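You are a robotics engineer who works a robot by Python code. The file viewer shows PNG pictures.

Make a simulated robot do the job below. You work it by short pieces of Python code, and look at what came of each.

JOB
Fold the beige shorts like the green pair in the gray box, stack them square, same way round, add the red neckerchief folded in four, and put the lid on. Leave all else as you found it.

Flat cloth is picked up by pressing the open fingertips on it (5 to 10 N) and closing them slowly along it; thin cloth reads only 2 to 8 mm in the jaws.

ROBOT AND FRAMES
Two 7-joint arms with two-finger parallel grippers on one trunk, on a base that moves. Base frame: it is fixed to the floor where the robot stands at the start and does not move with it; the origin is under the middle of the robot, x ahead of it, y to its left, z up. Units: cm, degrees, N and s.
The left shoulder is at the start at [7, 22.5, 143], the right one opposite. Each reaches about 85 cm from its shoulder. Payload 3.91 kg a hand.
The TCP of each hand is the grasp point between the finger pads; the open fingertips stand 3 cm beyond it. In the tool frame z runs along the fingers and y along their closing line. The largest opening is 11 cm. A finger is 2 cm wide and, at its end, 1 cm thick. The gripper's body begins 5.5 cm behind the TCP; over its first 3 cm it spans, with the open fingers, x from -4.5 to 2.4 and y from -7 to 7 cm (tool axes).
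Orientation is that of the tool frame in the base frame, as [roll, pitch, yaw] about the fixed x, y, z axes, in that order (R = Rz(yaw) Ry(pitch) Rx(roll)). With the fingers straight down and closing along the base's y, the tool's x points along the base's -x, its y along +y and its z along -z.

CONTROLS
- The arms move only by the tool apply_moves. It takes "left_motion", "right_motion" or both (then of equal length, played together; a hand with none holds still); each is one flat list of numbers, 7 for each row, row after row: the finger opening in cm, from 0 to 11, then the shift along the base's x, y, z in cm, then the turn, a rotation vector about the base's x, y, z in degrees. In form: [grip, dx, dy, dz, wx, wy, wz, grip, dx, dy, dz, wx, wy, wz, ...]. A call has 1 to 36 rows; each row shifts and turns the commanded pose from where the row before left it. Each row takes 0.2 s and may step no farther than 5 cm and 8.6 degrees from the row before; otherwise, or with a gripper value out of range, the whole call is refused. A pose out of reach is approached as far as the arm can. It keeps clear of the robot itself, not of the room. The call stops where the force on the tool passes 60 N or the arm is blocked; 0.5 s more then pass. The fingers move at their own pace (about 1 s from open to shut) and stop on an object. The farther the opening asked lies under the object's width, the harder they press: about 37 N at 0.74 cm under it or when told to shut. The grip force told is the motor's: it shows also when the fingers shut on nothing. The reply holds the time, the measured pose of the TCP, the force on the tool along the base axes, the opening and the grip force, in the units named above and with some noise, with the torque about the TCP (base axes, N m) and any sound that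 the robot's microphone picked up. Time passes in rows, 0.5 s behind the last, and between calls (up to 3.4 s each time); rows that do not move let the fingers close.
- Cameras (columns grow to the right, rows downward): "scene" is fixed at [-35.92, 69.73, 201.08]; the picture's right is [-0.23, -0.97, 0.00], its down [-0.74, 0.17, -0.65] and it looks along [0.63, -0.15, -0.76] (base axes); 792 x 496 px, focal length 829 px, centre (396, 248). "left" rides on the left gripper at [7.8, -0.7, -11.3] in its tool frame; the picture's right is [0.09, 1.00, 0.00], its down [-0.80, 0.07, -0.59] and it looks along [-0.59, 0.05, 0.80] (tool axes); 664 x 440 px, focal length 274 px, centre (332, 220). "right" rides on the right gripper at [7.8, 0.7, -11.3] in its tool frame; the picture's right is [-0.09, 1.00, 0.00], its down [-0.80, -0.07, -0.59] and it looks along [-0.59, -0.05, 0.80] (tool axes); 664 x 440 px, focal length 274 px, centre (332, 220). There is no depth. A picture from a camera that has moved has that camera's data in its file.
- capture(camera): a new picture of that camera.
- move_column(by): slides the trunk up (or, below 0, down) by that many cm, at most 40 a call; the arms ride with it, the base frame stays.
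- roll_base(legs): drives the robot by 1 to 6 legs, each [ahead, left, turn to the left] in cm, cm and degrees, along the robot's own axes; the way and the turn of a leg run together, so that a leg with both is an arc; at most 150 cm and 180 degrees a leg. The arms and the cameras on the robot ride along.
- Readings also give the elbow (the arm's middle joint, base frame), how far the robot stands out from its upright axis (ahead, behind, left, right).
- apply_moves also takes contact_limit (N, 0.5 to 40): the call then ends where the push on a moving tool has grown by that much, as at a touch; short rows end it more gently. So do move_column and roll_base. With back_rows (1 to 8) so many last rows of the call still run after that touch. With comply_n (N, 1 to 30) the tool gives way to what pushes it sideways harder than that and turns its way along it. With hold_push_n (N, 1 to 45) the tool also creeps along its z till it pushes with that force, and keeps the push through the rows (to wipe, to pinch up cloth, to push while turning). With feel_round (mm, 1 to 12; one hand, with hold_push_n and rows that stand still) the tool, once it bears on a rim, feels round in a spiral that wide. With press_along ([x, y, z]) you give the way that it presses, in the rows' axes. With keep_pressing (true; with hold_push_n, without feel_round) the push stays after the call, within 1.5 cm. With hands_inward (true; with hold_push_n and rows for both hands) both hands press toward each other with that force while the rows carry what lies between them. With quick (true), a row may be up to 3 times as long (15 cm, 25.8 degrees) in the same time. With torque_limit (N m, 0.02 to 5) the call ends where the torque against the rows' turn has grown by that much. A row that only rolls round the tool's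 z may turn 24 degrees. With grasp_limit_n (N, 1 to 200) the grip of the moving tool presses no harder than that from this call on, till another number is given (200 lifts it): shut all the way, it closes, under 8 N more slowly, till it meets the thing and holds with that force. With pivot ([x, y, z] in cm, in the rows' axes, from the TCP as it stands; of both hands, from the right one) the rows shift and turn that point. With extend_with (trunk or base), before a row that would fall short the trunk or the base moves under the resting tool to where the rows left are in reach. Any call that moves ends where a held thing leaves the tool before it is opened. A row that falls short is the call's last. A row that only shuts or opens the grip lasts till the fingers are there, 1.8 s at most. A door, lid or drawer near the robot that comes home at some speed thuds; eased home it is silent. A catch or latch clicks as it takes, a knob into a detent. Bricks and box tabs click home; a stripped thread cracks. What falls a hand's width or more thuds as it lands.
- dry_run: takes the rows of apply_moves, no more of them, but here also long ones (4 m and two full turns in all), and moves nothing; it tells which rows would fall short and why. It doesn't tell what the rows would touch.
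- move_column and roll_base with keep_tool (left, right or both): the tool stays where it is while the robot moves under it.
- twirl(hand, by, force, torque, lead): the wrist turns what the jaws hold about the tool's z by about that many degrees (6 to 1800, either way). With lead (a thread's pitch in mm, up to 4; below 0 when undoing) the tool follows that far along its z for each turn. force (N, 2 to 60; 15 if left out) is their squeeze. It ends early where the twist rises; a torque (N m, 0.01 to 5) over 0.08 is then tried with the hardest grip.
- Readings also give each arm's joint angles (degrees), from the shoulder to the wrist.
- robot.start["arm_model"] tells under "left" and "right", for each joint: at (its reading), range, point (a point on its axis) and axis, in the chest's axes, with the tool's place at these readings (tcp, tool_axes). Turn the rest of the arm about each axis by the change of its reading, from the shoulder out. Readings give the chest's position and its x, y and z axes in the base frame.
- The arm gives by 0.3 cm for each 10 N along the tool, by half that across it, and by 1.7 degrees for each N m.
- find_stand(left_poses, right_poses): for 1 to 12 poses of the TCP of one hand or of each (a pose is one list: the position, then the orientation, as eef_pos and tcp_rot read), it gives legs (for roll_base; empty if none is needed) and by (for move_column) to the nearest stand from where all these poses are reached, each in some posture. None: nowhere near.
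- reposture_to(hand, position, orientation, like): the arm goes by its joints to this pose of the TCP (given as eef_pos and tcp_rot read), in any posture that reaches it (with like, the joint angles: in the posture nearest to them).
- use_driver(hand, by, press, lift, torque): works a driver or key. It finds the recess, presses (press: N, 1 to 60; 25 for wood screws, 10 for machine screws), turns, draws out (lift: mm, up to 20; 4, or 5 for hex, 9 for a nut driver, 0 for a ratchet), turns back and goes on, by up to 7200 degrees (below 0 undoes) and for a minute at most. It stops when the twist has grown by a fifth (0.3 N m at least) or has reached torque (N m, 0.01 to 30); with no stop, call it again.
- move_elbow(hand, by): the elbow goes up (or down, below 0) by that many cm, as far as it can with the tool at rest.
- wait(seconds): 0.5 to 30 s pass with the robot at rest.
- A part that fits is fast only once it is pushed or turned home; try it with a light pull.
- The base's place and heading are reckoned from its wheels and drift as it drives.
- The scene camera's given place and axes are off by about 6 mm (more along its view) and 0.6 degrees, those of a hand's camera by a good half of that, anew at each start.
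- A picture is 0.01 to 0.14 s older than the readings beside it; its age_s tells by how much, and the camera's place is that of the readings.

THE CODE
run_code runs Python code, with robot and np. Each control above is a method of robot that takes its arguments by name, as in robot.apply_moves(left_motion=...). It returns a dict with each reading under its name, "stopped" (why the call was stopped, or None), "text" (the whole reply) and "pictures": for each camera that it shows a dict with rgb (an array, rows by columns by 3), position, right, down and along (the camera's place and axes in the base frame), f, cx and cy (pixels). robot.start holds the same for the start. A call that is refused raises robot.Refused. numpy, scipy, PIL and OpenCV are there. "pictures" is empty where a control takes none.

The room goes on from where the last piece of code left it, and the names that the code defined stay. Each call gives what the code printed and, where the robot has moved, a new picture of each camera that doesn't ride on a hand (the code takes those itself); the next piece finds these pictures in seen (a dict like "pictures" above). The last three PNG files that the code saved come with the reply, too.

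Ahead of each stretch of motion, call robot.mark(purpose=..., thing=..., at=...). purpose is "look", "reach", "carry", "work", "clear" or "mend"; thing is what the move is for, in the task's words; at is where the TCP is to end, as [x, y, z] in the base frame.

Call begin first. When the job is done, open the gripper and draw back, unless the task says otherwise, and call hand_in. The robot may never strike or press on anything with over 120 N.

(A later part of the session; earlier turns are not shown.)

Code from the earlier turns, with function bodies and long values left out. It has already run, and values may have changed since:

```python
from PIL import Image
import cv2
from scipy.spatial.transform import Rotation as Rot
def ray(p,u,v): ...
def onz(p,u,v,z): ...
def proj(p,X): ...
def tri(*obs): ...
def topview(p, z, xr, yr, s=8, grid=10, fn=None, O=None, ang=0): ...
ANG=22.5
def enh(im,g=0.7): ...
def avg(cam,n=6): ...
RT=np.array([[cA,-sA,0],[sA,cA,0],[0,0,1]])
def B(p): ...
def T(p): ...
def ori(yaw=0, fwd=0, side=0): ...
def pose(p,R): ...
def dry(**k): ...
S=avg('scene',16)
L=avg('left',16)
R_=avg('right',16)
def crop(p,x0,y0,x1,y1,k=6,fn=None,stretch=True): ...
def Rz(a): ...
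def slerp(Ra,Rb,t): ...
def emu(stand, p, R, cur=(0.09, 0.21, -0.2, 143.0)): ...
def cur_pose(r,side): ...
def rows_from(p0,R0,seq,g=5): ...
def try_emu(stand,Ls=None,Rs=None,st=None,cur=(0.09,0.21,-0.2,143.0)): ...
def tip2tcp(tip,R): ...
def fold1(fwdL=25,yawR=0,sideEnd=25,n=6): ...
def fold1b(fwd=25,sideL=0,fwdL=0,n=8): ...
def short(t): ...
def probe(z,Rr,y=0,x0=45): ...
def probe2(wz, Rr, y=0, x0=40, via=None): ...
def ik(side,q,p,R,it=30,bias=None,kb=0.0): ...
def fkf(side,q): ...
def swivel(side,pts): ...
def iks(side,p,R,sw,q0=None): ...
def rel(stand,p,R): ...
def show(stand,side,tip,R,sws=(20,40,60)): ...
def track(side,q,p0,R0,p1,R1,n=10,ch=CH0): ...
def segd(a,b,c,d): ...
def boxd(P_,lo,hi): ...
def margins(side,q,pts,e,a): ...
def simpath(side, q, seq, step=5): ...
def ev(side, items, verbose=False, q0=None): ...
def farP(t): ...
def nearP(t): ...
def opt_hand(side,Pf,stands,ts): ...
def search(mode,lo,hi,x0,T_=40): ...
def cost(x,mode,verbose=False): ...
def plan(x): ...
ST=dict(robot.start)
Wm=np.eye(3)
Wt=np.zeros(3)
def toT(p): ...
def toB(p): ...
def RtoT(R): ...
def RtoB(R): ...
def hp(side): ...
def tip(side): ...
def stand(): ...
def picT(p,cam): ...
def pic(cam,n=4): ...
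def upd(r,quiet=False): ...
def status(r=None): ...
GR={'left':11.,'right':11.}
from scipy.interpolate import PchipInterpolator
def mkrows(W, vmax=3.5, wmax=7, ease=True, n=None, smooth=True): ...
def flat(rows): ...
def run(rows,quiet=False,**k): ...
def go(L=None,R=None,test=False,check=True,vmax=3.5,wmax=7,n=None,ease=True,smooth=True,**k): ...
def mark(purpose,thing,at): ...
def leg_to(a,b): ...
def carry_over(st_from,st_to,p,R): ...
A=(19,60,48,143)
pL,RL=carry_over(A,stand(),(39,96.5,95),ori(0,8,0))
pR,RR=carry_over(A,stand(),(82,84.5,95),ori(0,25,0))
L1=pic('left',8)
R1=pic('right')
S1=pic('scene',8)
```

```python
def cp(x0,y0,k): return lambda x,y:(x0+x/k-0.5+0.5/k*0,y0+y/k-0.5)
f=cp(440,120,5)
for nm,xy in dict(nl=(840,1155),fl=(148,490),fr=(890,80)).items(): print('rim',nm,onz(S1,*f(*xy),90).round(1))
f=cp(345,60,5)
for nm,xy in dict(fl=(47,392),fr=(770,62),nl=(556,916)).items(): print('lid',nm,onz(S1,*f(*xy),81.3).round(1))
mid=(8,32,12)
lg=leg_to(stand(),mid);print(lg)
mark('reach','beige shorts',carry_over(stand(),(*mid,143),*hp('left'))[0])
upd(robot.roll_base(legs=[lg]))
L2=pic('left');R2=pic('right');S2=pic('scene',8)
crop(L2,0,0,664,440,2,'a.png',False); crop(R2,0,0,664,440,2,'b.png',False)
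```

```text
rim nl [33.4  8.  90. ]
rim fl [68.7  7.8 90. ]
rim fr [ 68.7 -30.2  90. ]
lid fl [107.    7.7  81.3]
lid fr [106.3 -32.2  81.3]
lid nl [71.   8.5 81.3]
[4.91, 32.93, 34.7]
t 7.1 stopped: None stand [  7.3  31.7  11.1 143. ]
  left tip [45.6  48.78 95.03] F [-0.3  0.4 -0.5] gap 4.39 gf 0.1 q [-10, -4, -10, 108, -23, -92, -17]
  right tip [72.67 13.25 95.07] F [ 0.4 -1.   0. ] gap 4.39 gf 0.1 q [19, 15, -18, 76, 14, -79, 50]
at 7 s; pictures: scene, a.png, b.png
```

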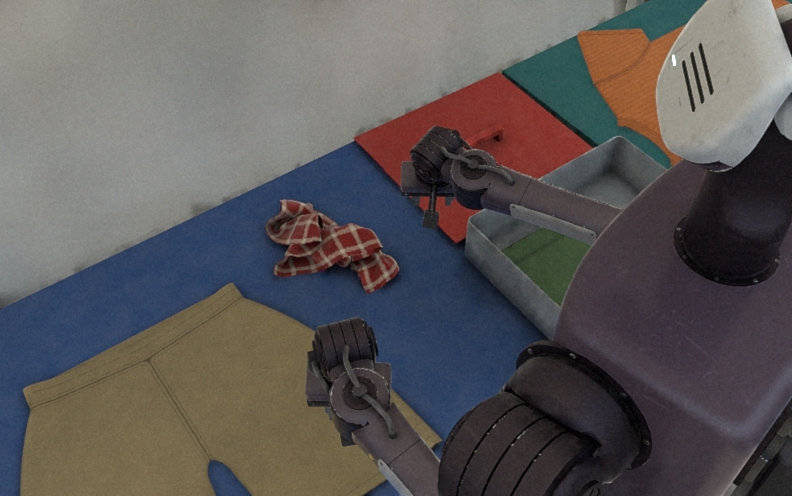

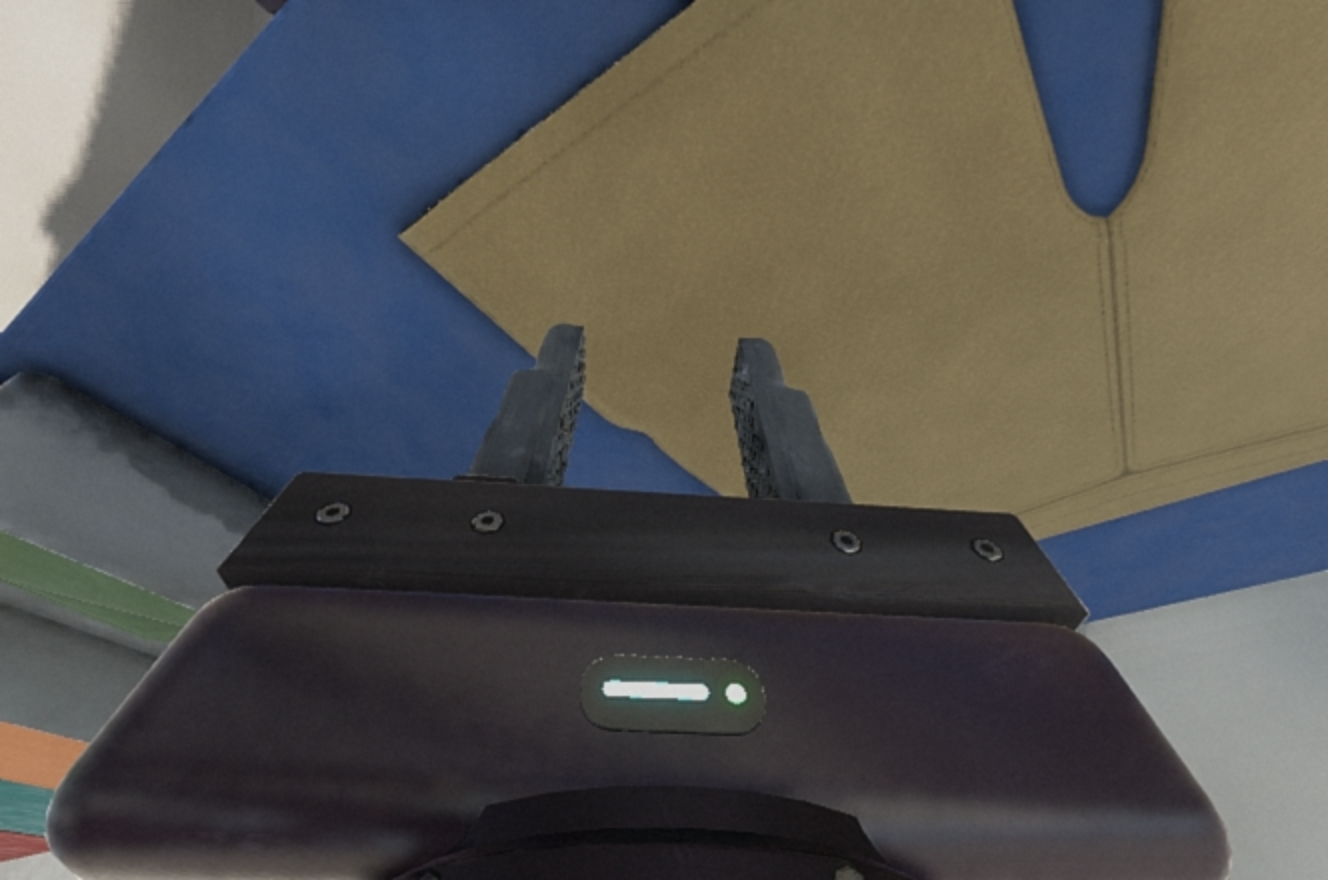

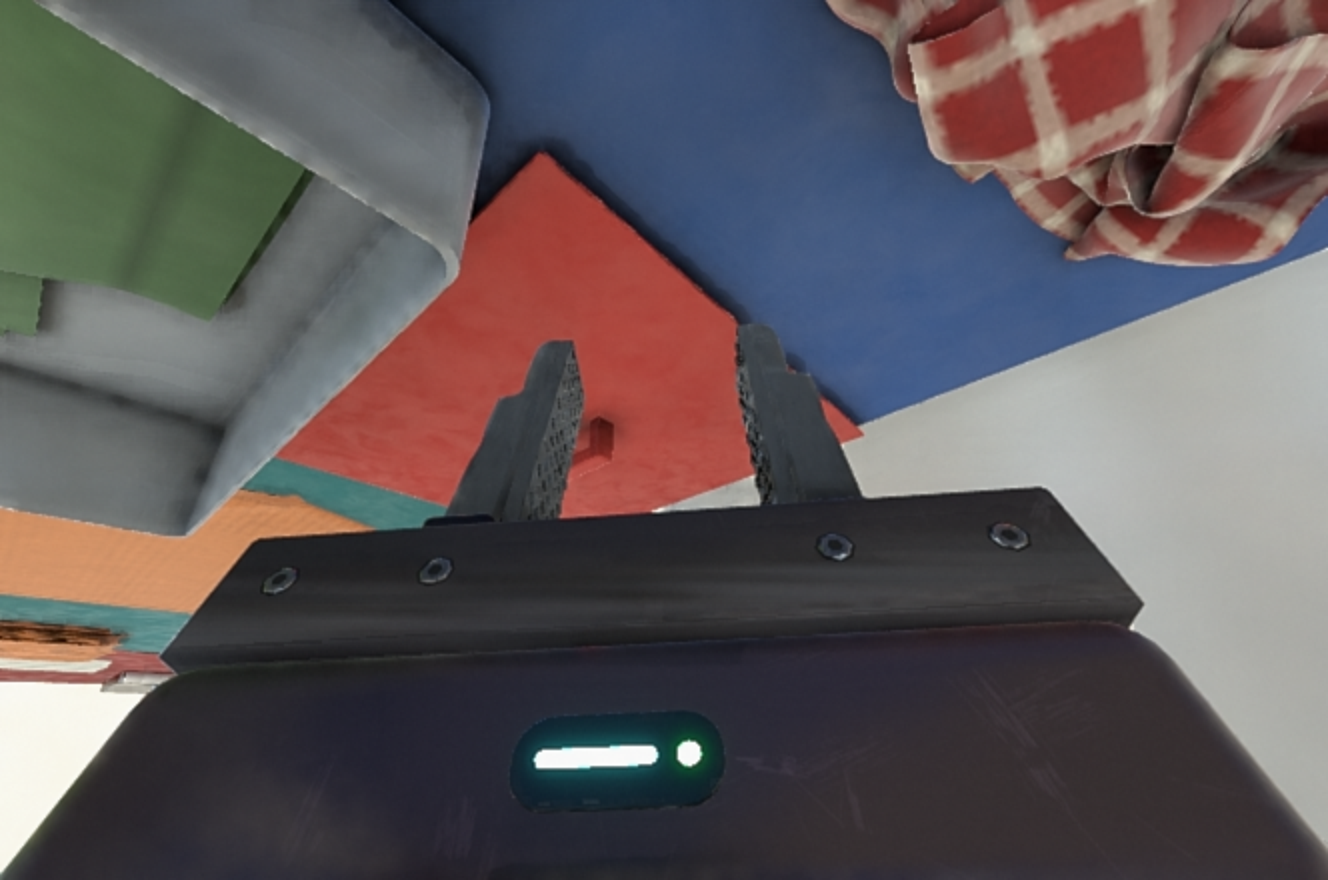

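```python
crop(S1,400,410,460,470,12,'a.png'); crop(S1,185,430,245,490,12,'b.png')
print('L2 hem',onz(L2,399/2-.5,236/2-.5,80.5).round(2),'crotch',onz(L2,1104/2-.5,217/2-.5,80.5).round(2),'yoke',onz(L2,1128/2-.5,473/2-.5,80.5).round(2))
print('S hem',onz(S1,885/2-.5,881/2-.5,80.5).round(2),'crotch',onz(S1,424/2-.5,920/2-.5,80.5).round(2),'yoke',onz(S1,298/2-.5,720/2-.5,80.5).round(2))
print('R2 lid',onz(R2,542/2-.5,152/2-.5,81.3).round(2),onz(R2,864/2-.5,434/2-.5,81.3).round(2),'rim',onz(R2,455/2,270/2,90).round(2))
Image.fromarray(enh(np.hstack([topview(L2,80.5,(25,110),(5,110),s=8),topview(R2,80.5,(25,110),(-35,50),s=8)]))).save('c.png')
```

```text
L2 hem [40.33 35.57 80.5 ] crotch [58.3  66.48 80.5 ] yoke [80.81 66.89 80.5 ]
S hem [40.06 35.66 80.5 ] crotch [58.53 67.12 80.5 ] yoke [81.44 67.26 80.5 ]
R2 lid [71.07  7.98 81.3 ] [107.16   7.16  81.3 ] rim [68.63  7.31 90.  ]
at 7 s; pictures: a.png, b.png, c.png
```

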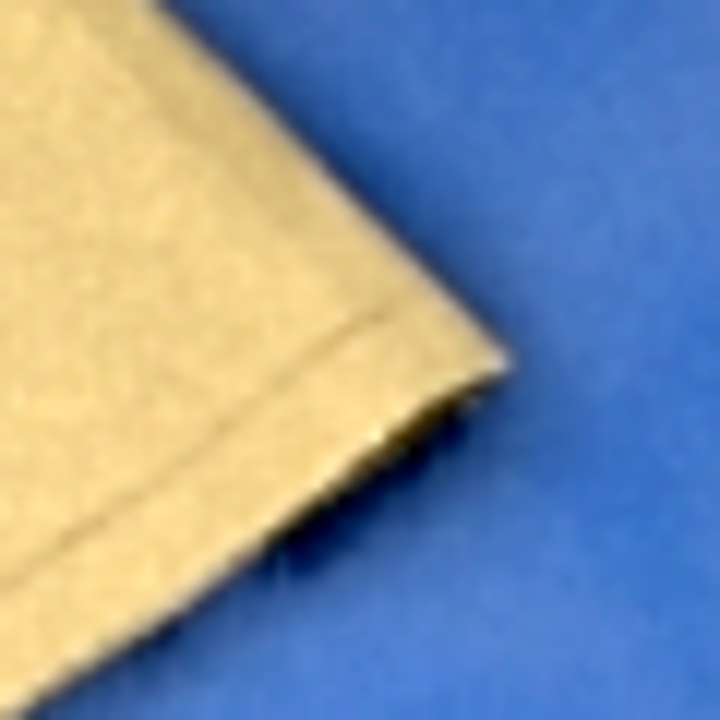

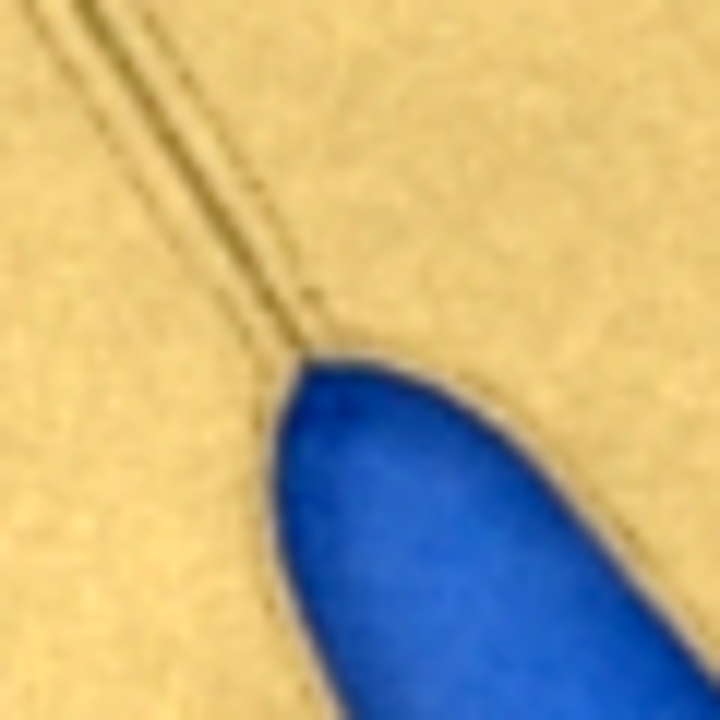

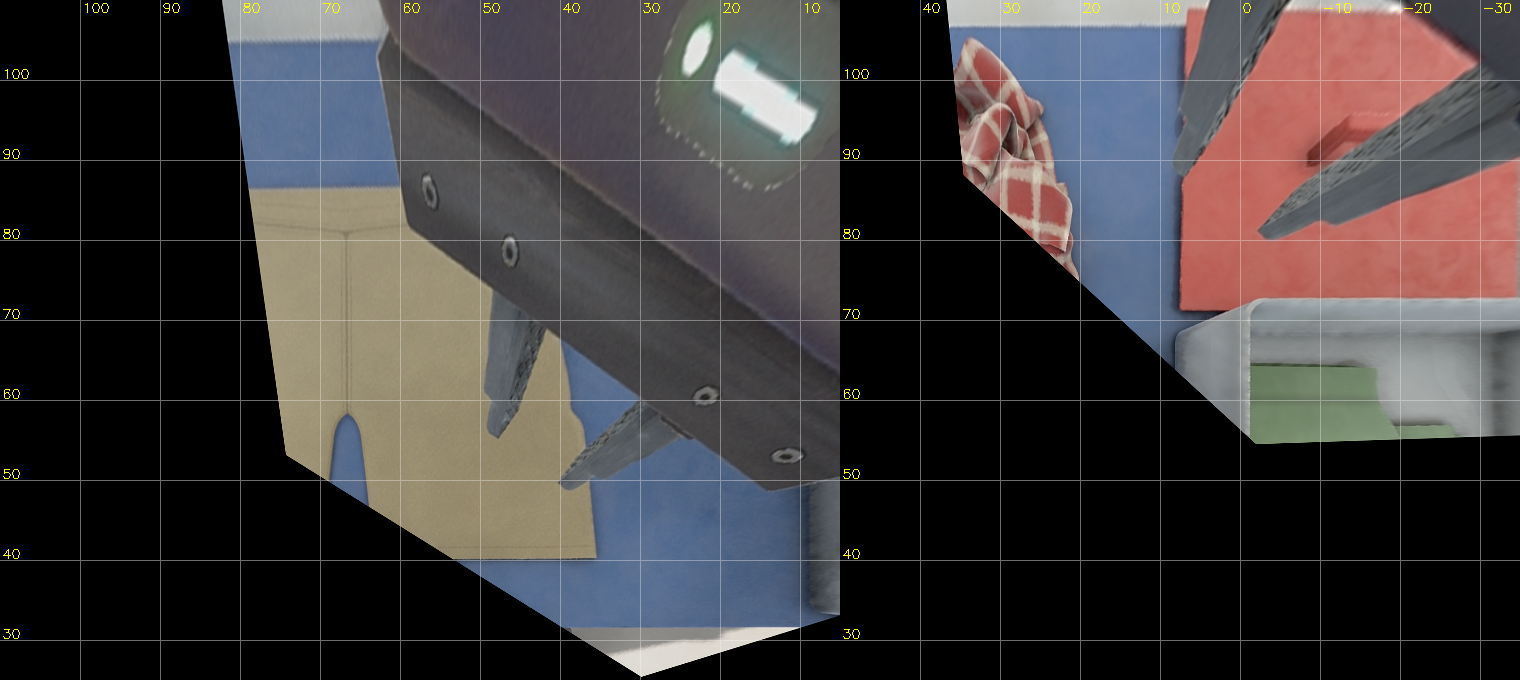

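```python
st=stand()
def torob(p): return Rz(-st[2])@(np.array(p)-[st[0],st[1],0])
im=enh(S2['rgb'].copy(),0.5)
for z in (150,130,80):
    for (x,y) in ((-7,10),(-7,-10),(-20,10)):
        X=Rz(st[2])@np.array([x,y,z])+[st[0],st[1],0]; uv=proj(S2,X); print(z,x,y,uv.round())
Image.fromarray(im[300:496,560:792]).resize((928,784),Image.BICUBIC).save('a.png')
print(torob(onz(S2,722,432,152)),torob(onz(S2,730,496,150)),torob(onz(S2,790,420,150)))
print('base corner',torob(onz(L2,135,6,10)), Rz(22.7)@onz(L1,197,26,20), Rz(22.7)@onz(L1,130,3,20),Rz(22.7)@onz(L1,243,13,20))
```

```text
150 -7 10 [810. 443.]
150 -7 -10 [924. 274.]
150 -20 10 [1015.  577.]
130 -7 10 [722. 552.]
130 -7 -10 [824. 403.]
130 -20 10 [871. 665.]
80 -7 10 [608. 693.]
80 -7 -10 [687. 580.]
80 -20 10 [696. 772.]
[ -2.34453387  14.70685749 152.        ] [ -4.90343661  17.11062962 150.        ] [ -5.20895537   9.30798597 150.        ]
base corner [  2.67316814 -33.5069544   10.        ] [ 18.07170747 -20.7744431   20.        ] [  3.90492984 -28.9163982   20.        ] [24.86990313 -9.30855098 20.        ]
at 7 s; pictures: a.png
```

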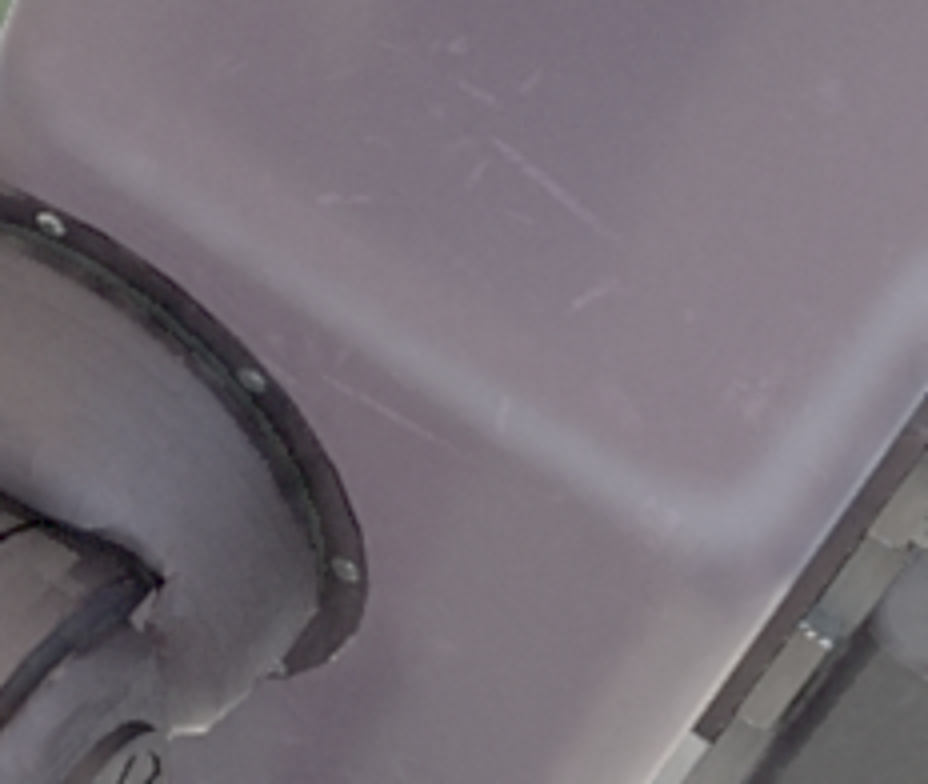

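```python
A=(19.3,59.5,49.5)
lg=leg_to(stand(),A);print(lg)
mark('reach','beige shorts',(39,96.5,98))
upd(robot.roll_base(legs=[lg]))
L3=pic('left');R3=pic('right')
crop(L3,0,0,664,440,2,'a.png',False); crop(R3,0,0,664,440,2,'b.png',False)
Image.fromarray(enh(np.hstack([topview(L3,80.5,(25,110),(55,135),s=9,grid=5),topview(R3,80.5,(25,110),(45,125),s=9,grid=5)]))).save('c.png')
```

```text
[24.84, 18.35, 38.4]
t 9.2 stopped: None stand [ 20.4  60.2  49.3 143. ]
  left tip [39.48 97.47 94.97] F [0.  0.5 0.6] gap 4.39 gf 0.1 q [-11, -4, -10, 109, -23, -92, -17]
  right tip [82.71 86.21 95.06] F [ 0.1  1.5 -0.3] gap 4.39 gf 0.0 q [19, 15, -19, 77, 14, -79, 50]
at 9 s; pictures: scene, a.png, b.png, c.png
```

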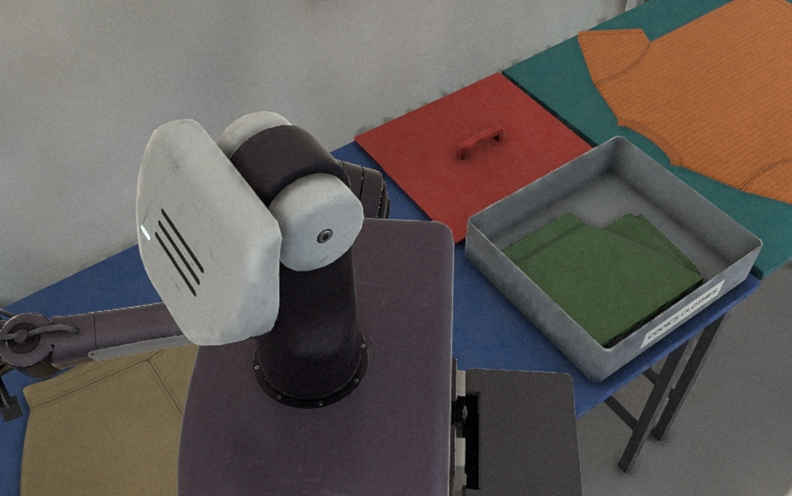

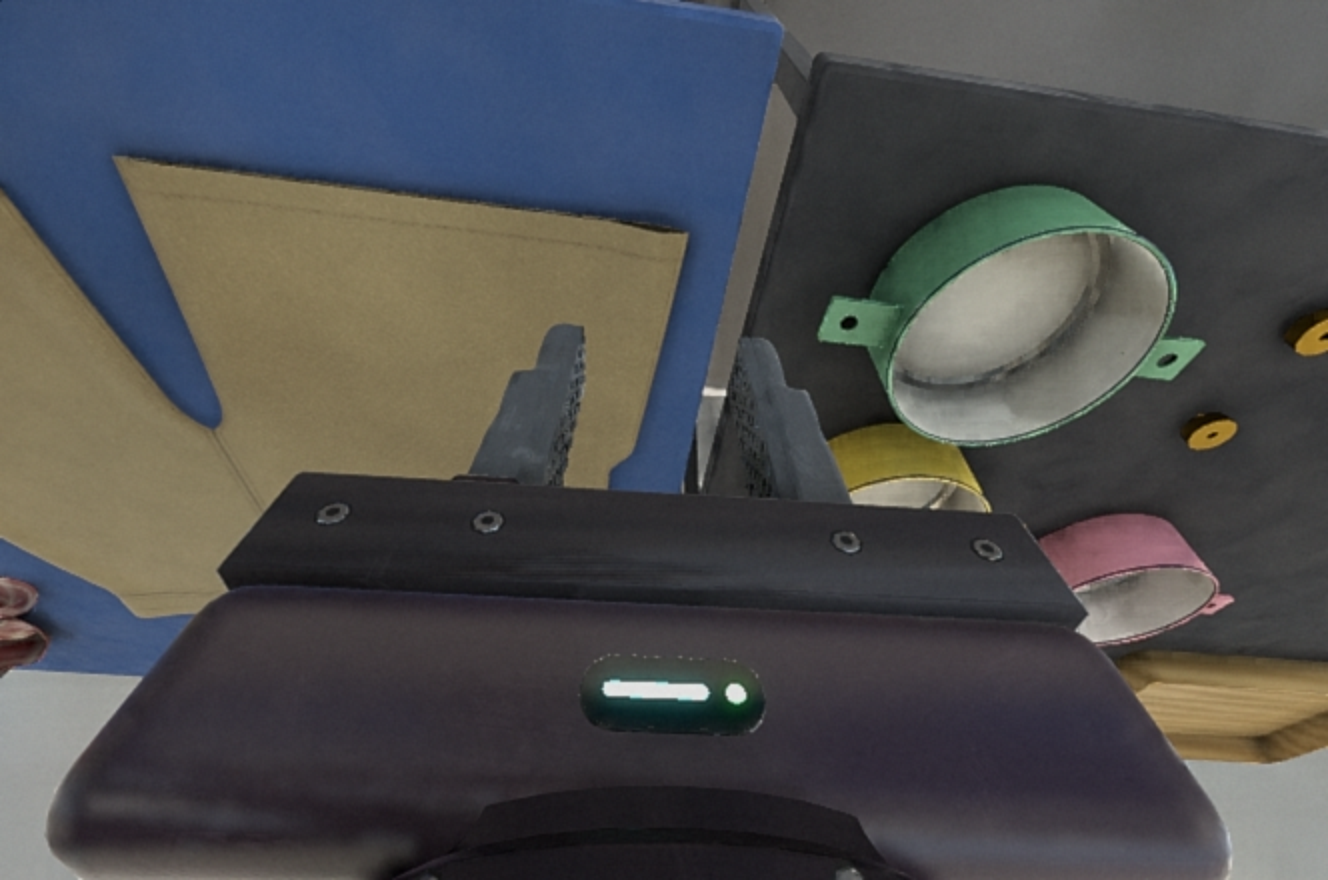

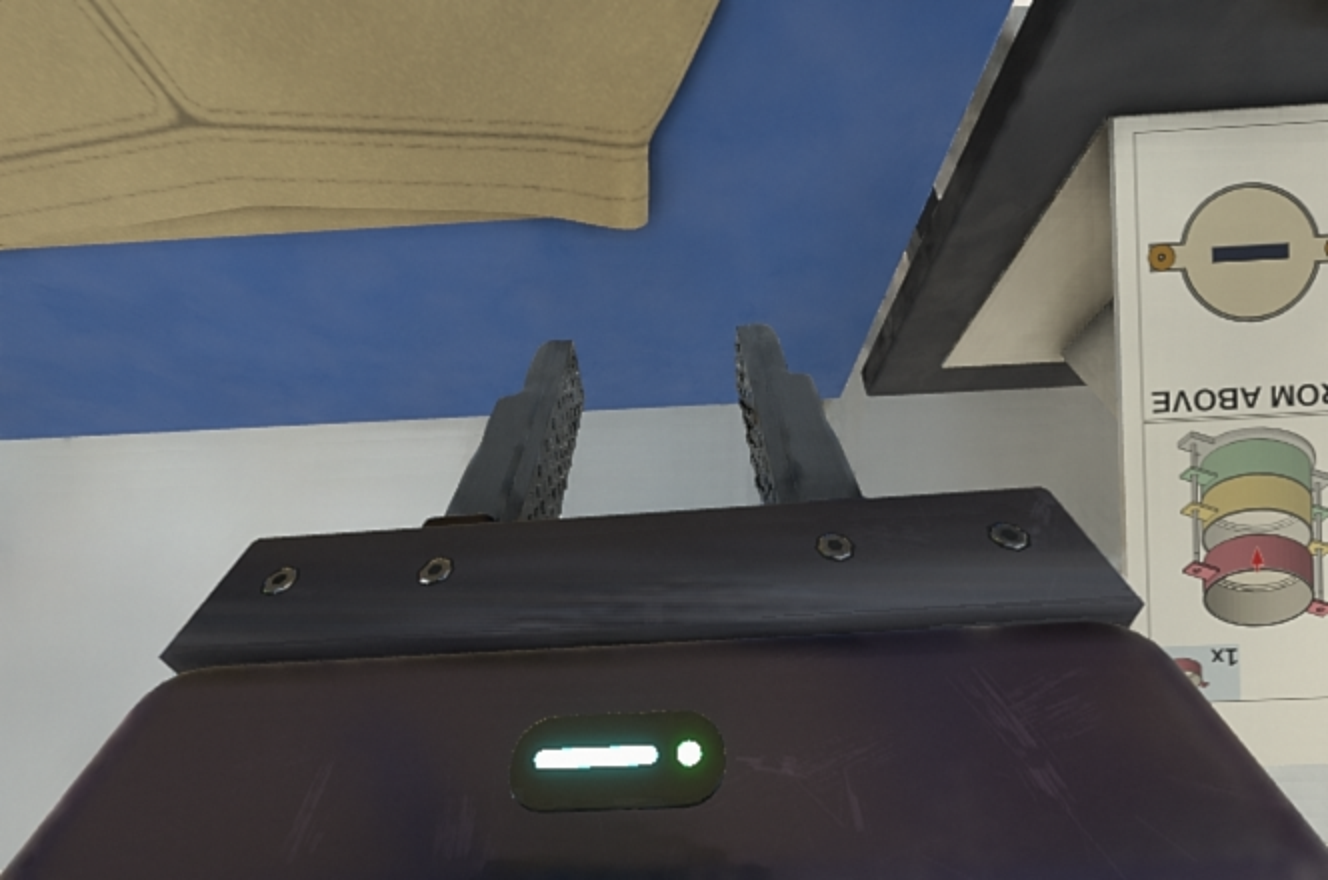

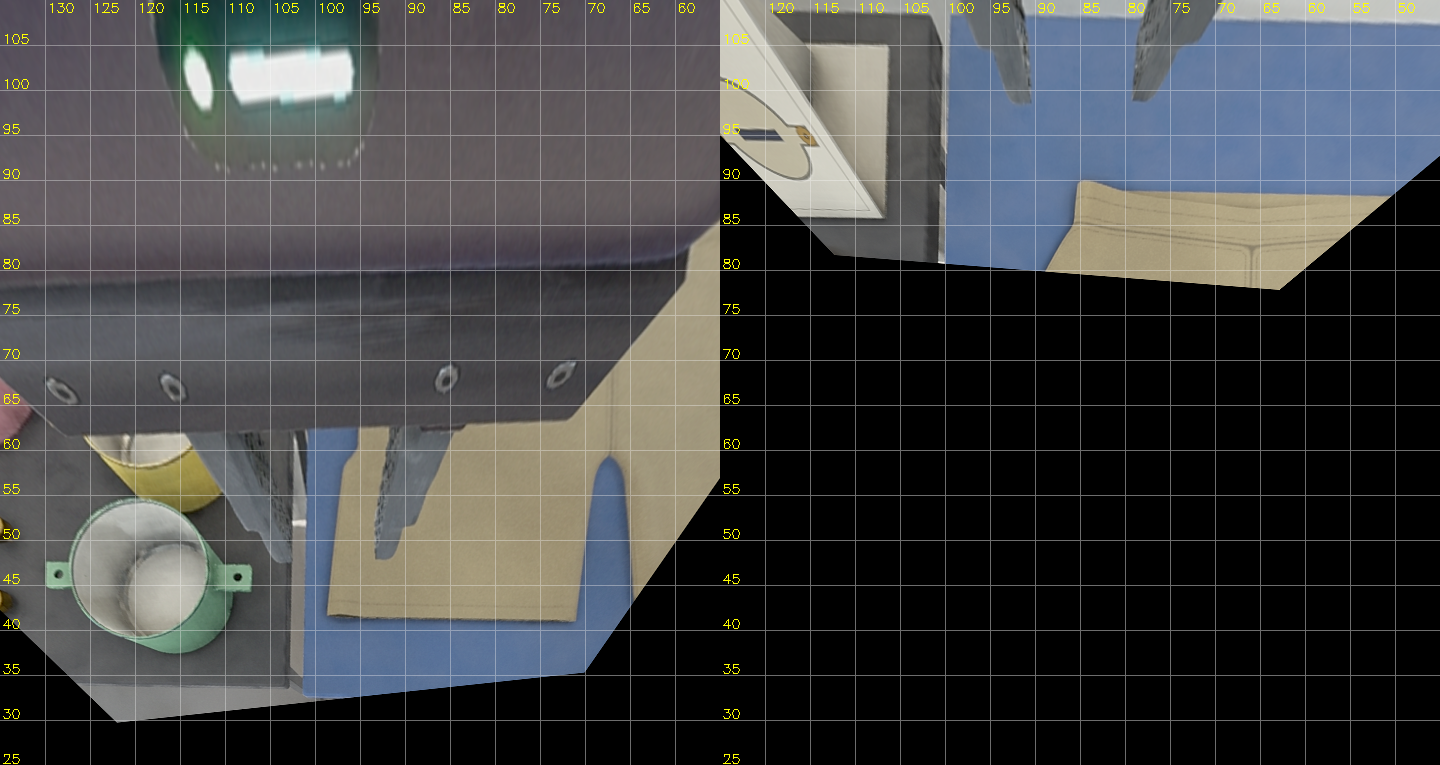

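```python
def px2(p,x,y,z,k=2): return onz(p,x/k-.5,y/k-.5,z)
def refit(obs,ref,pics=()):
    global Wm,Wt
    a=np.array(obs)[:,:2];b=np.array(ref)[:,:2];ca,cb=a.mean(0),b.mean(0)
    H=(a-ca).T@(b-cb); th=np.degrees(np.arctan2(H[0,1]-H[1,0],H[0,0]+H[1,1])); M=Rz(th); t=np.r_[cb,0]-M@np.r_[ca,0]
    print('rot',round(th,2),'shift',(cb-ca).round(2),'res',((a@M[:2,:2].T+t[:2])-b).round(2).tolist())
    Wm,Wt=M@Wm,M@Wt+t
    for p in pics:
        p['position']=M@p['position']+t
        for k in ('right','down','along'): p[k]=M@p[k]
obs=[px2(L3,214,428,80.5),px2(R3,185,121,80.5),px2(R3,646,146,80.8)]
ref=[px2(S1,424,920,80.5),px2(S1,298,720,80.5),px2(S1,62,818,80.8)]
print(np.round(obs,2),np.round(ref,2))
print('hem',px2(L3,688,233,80.6),px2(L3,113,155,80.6))
refit(obs,ref,[L3,R3])
print('hem out',px2(L3,688,233,80.6).round(2),'hem in',px2(L3,113,155,80.6).round(2),'other in',px2(L3,0,190,80.6).round(2),'edge',px2(L3,660,345,80.6).round(2))
print('waist',px2(R3,645,228,81).round(2),px2(R3,646,146,81).round(2), 'scene',px2(S1,48,774,81).round(2),px2(S1,464,565,81).round(2),px2(S1,486,594,81).round(2))
print(tri((R3,645/2,228/2),(S1,48/2,774/2)))
status()
```

```text
[[59.26 67.49 80.5 ]
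 [82.52 65.79 80.5 ]
 [85.17 85.64 80.8 ]] [[58.53 67.12 80.5 ]
 [81.44 67.26 80.5 ]
 [83.74 87.01 80.8 ]]
hem [41.63077465 98.66149077 80.6       ] [40.9403742  71.25649019 80.6       ]
rot 3.13 shift [-1.08  0.82] res [[-0.02, 0.31], [0.38, -0.26], [-0.36, -0.05]]
hem out [39.2  97.59 80.6 ] hem in [40.   70.19 80.6 ] other in [42.7  63.72 80.6 ] edge [46.22 97.23 80.6 ]
waist [87.8  86.73 81.  ] [83.25 86.97 81.  ] scene [88.32 86.49 81.  ] [87.72 47.74 81.  ] [83.59 47.72 81.  ]
(array([91.26, 86.71, 77.05]), [0.04, 0.04])
t 9.2 stopped: None stand [ 20.1  58.1  52.4 143. ]
  left tip [37.11 96.28 94.97] F [-0.   0.5  0.6] gap 4.39 gf 0.1 q [-11, -4, -10, 109, -23, -92, -17]
  right tip [80.9  87.4  95.06] F [-0.   1.5 -0.3] gap 4.39 gf 0.0 q [19, 15, -19, 77, 14, -79, 50]
at 9 s; pictures: none, as the robot has not moved
```

```python
def adjW(th,c,sh,pics=()):
    global Wm,Wt
    M=Rz(th); c=np.r_[c[:2],0.]; t=c-M@c+np.r_[sh,0.]
    Wm,Wt=M@Wm,M@Wt+t
    for p in pics:
        p['position']=M@p['position']+t
        for k in ('right','down','along'): p[k]=M@p[k]
adjW(-1.9,(74,74),(0.1,0.2),[L3,R3])
for z in (80,80.6):
    print('hem out',px2(L3,688,233,z).round(2),'hem in',px2(L3,113,155,z).round(2),'crotch',px2(L3,214,428,z).round(2),'yoke',px2(R3,185,121,z).round(2),'waist',px2(R3,645,228,z).round(2),px2(R3,646,146,z).round(2))
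def draw_fingers(p,side,k=2,box=None):
    im=cv2.resize(enh(p['rgb']),None,fx=k,fy=k,interpolation=cv2.INTER_CUBIC); x,R=hp(side); g=ST[side+'_finger_gap']/2
    for sg in (1,-1):
        c=[(a,sg*(g+b),3) for a,b in ((1,0),(1,1),(-1,1),(-1,0))]
        uv=(proj(p,x+np.array(c)@R.T)+.5)*k
        cv2.polylines(im,[np.int32(uv*8)],True,(255,255,0),1,cv2.LINE_AA,3)
    return im
a=draw_fingers(L3,'left',6)[850:1400,1500:2500]; b=draw_fingers(R3,'right',6)[850:1400,1500:2500]
Image.fromarray(np.vstack([a,b])).save('a.png')
status()
```

```text
hem out [40.36 98.98 80.  ] hem in [40.25 70.97 80.  ] crotch [58.95 67.63 80.  ] yoke [81.96 66.52 80.  ] waist [89.15 86.41 80.  ] [84.43 86.82 80.  ]
hem out [40.1  98.93 80.6 ] hem in [40.   71.52 80.6 ] crotch [58.29 68.25 80.6 ] yoke [81.63 67.03 80.6 ] waist [88.65 86.44 80.6 ] [84.04 86.84 80.6 ]
t 9.2 stopped: None stand [ 19.7  60.1  50.5 143. ]
  left tip [37.97 97.69 94.97] F [-0.   0.5  0.6] gap 4.39 gf 0.1 q [-11, -4, -10, 109, -23, -92, -17]
  right tip [81.44 87.37 95.06] F [ 0.   1.5 -0.3] gap 4.39 gf 0.0 q [19, 15, -19, 77, 14, -79, 50]
at 9 s; pictures: a.png
```

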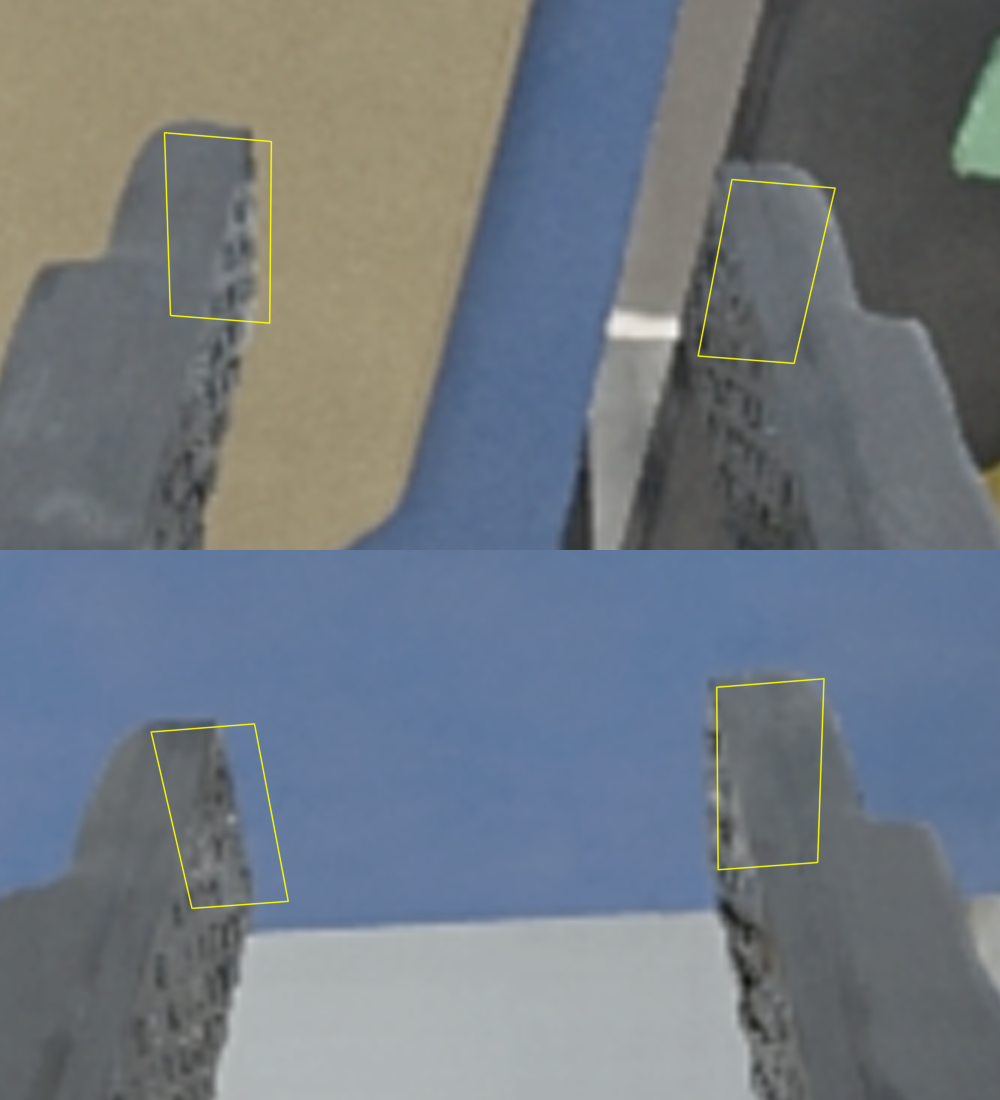

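```python
CAL={'left':(-1.5,-1.2,0.09,0.07),'right':(-1.9,-0.7,0.11,0.04)}
_picT=picT
def picT(p,cam):
    p=_picT(p,cam)
    if cam in CAL:
        a,b,c,d=CAL[cam]; p['cx']+=a;p['cy']+=b;p['position']=p['position']+c*p['right']+d*p['down']
    return p
RLg=ori(0,8,0); RRg=ori(0,25,0)
gl=np.array([42.8,96.0,80.3]); gr=np.array([86.0,84.1,80.5])
up=np.array([0,0,1.])
go([(gl+2*up,RLg,4.5),(gl,RLg,4.5),((42.8,92,89),RLg,0),((42.8,80,99.5),RLg,0)],[(gr+2*up,RRg,4.5),(gr,RRg,4.5),((86,82.5,85),RRg,0),((86,78,90.5),RRg,0)],test=True)
q=np.array(ST['right_joint angles']); print(ev('right',[(stand(),gr,RRg)],True,q)[0])
q=np.array(ST['left_joint angles']); print(ev('left',[(stand(),gl,RLg),(stand(),(42.8,80,99.5),RLg),(np.array(stand())-[0,22,0,0],(42.8,40,82),RLg),(np.array(stand())-[0,22,0,0],(42.8,35,82),RLg)],True,q)[0])
```

```text
DRY 14 rows: every row is in reach
r [ 60. -35. -60.] [ 30.   9. -15.  33.   9. -48.  53.] q4 11.1 elb [ 23. -27. -25.]
11.104349894029674
l [ 42.   5. -60.] [  2.   2. -23.  74. -16. -67. -12.] q2 7.1 elb [ 10.  22. -30.]
l [ 29.  -5. -41.] [ -7.   5. -46. 114.  -9. -98.   4.] q2 4.9 elb [  4.  23. -30.]
l [ 16. -16. -58.] [  3.  -0. -83.  77.   3. -71.  30.] q2 5.5 elb [  9.  20. -30.]
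l [ 12. -19. -58.] [  3.  -6. -89.  72.   7. -71.  32.] q2 -0.2 elb [  8.  17. -30.]
-0.24099228573210763
at 9 s; pictures: scene
```

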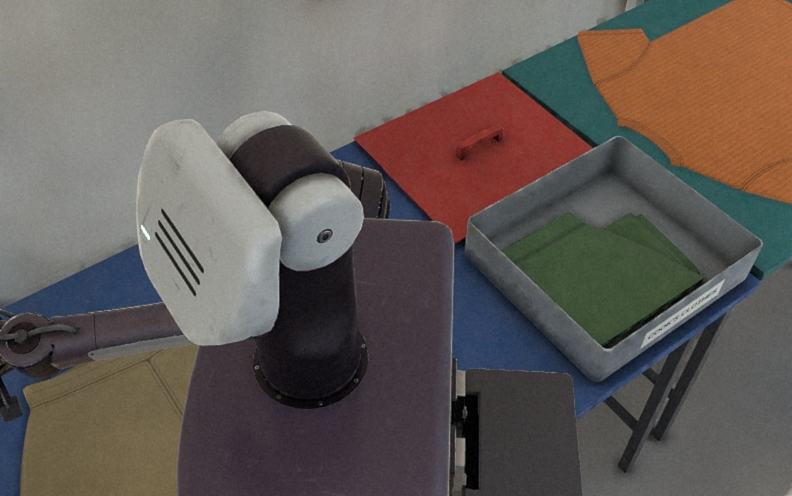

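```python
d=22
go([(gl+2*up,RLg,4.5),(gl,RLg,4.5),((42.8,92,89),RLg,0),((42.8,80,99.5),RLg,0),((42.8,40+d,82),RLg,0),((42.8,35+d,82),RLg,0),((42.8,35+d,90),RLg,0)],
   [(gr+2*up,RRg,4.5),(gr,RRg,4.5),((86,82.5,85),RRg,0),((86,78,90.5),RRg,0),((86,51.5+d,82),RRg,0),((86,47+d,82),RRg,0),((86,47+d,90),RRg,0)],test=True)
mark('reach','beige shorts',gl+3*up)
go([(gl+2*up,RLg,4.5)],[(gr+2*up,RRg,4.5)])
L4=pic('left');R4=pic('right')
crop(L4,130,40,530,300,3,'a.png',False); crop(R4,130,40,530,300,3,'b.png',False)
```

```text
DRY 25 rows: left hand would fall short: row 20 (row 20: the arm would meet the robot's body; short by 1.9 cm and 0.0 degrees; another posture of the arm reaches the last pose; with extend_with the robot looks for a place from which the rows are in reach)
t 11.5 stopped: None stand [ 19.7  60.1  50.4 143. ]
  left tip [42.93 95.73 82.37] F [-0.4 -0.1  0.2] gap 4.39 gf 0.1 q [0, 2, -24, 80, -16, -71, -11]
  right tip [86.18 83.88 82.48] F [-0.7  0.9  0.8] gap 4.39 gf 0.1 q [26, 11, -13, 44, 10, -54, 51]
   ["left joints allow a turn about the tool's z of: [290.0, -60.0]", "right joints allow a turn about the tool's z of: [280.0, -360.0]"]
at 12 s; pictures: scene, a.png, b.png
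```

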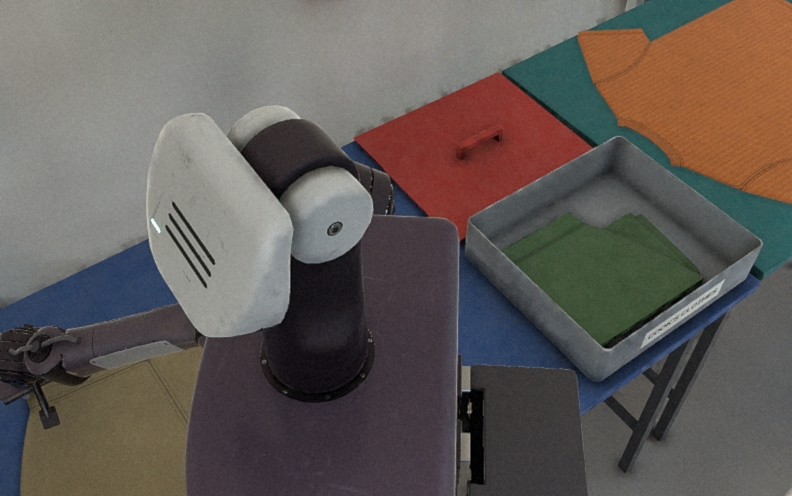

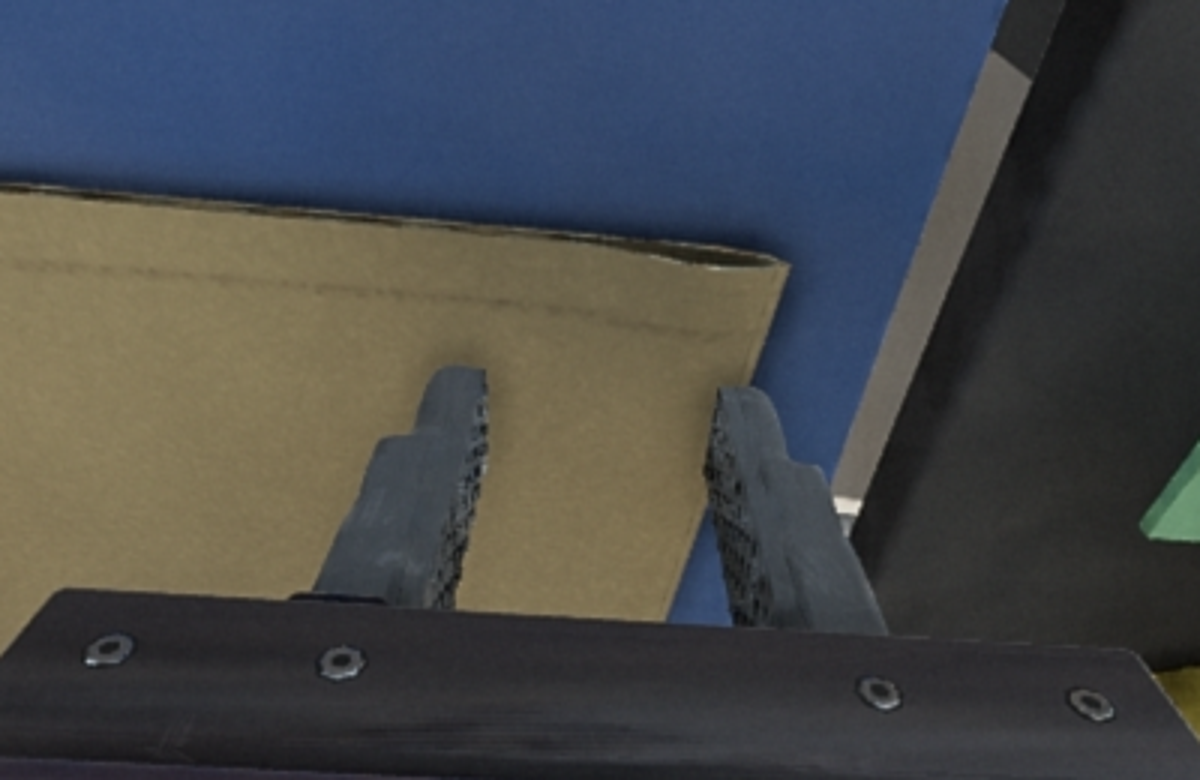

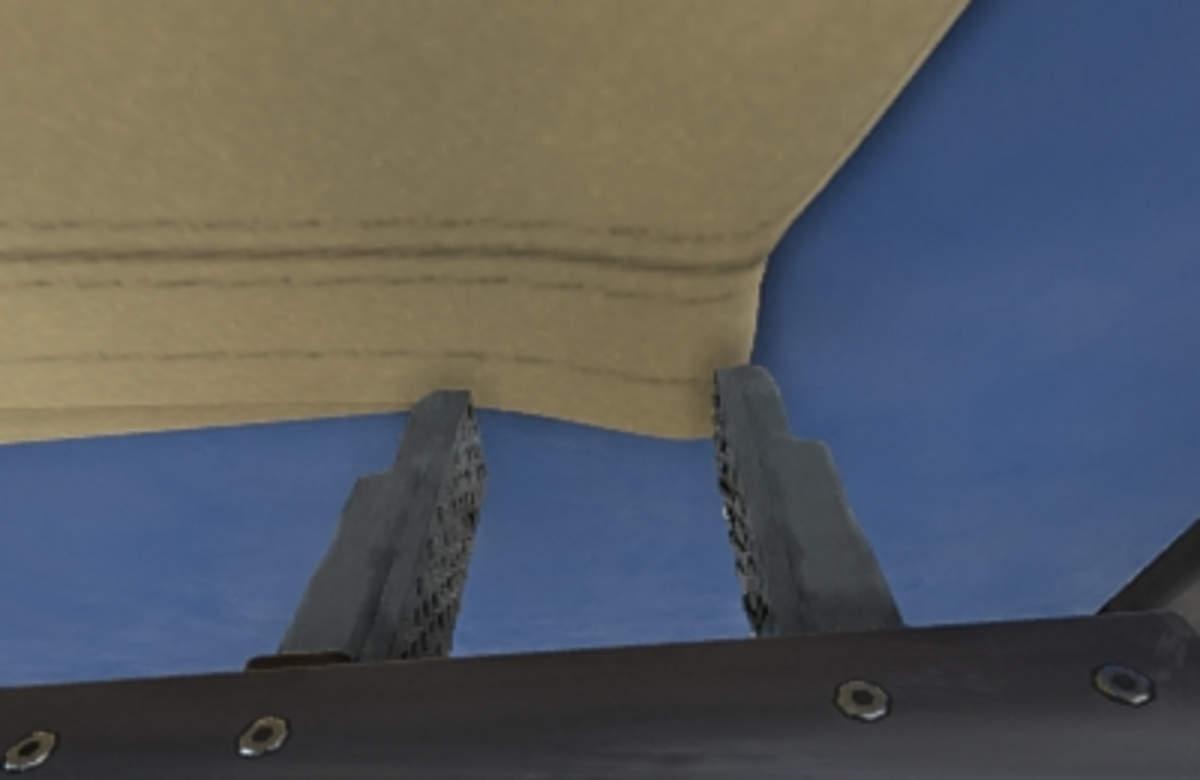

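```python
f=cp(130,40,3)
print(tri((L3,688/2-.5,233/2-.5),(L4,*f(790,264))), tri((R3,646/2-.5,146/2-.5),(R4,*f(765,257))))
mark('work','beige shorts',gl+2.7*up)
rows={'left':[[4.5,0,0,-0.7,0,0,0]]*2+[[4.5,0,0,0,0,0,0]]*5,'right':[[4.5,*RtoB(np.array([-0.2,0.05,-0.7])),0,0,0]]*2+[[4.5,0,0,0,0,0,0]]*5}
r=run(rows,hold_push_n=7); print(r['text'])
L5=pic('left');R5=pic('right')
crop(L5,130,40,530,300,3,'a.png',False); crop(R5,130,40,530,300,3,'b.png',False)
```

```text
(array([39.58, 98.84, 81.76]), [0.02, 0.02]) (array([83.33, 86.96, 81.5 ]), [0.13, 0.13])
t 13.4 stopped: None stand [ 19.7  60.   50.4 143. ]
  left tip [43.04 95.76 80.36] F [-2.8 -0.8  6.7] gap 4.39 gf 0.1 q [2, 2, -24, 75, -15, -68, -12]
  right tip [85.86 84.01 80.8 ] F [-0.2  2.2  2.2] gap 4.39 gf 0.3 q [28, 10, -14, 37, 10, -50, 52]
   ["left joints allow a turn about the tool's z of: [290.0, -60.0]", "right joints allow a turn about the tool's z of: [270.0, -360.0]"]
clock: 13.4
left_eef_pos: [4.22, 105.05, 83.33]
left_tcp_rot: [180.0, 7.8, -158.6]
left_contact_force: [-2.3, -1.8, 6.7]
left_mean force: [-2.7, -0.95, 5.43]
left_torque: [-0.12, -0.04, 0.08]
left_finger_gap: 4.39
left_grasp_force: 0.1
left_joint angles: [1.7, 1.6, -24.4, 74.8, -14.7, -67.8, -11.7]
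left_elbow: [-22.6, 79.8, 113.1]
right_eef_pos: [47.59, 109.32, 83.52]
right_tcp_rot: [179.9, 24.9, -158.7]
right_contact_force: [-1.0, 2.0, 2.2]
right_mean force: [-0.83, 1.16, 1.52]
right_torque: [-0.25, 0.12, -0.03]
right_finger_gap: 4.39
right_grasp_force: 0.3
right_joint angles: [28.2, 9.8, -13.9, 37.4, 10.0, -49.9, 51.6]
right_elbow: [28.6, 76.5, 117.8]
left joints allow a turn about the tool's z of: [290.0, -60.0]
right joints allow a turn about the tool's z of: [270.0, -360.0]
trunk travel left (down, up): [-92.5, 1.5]
robot x, y, heading: [-4.17, 63.46, 71.7]
stands out: [64.0, 26.0, 29.0, 38.0]
chest position: [-4.13, 63.84, 143.01]
chest axes: [[0.3151, 0.9491, -0.0024], [-0.9491, 0.3151, 0.0003], [0.0011, 0.0021, 1.0]]
at 13 s; pictures: scene, a.png, b.png
```

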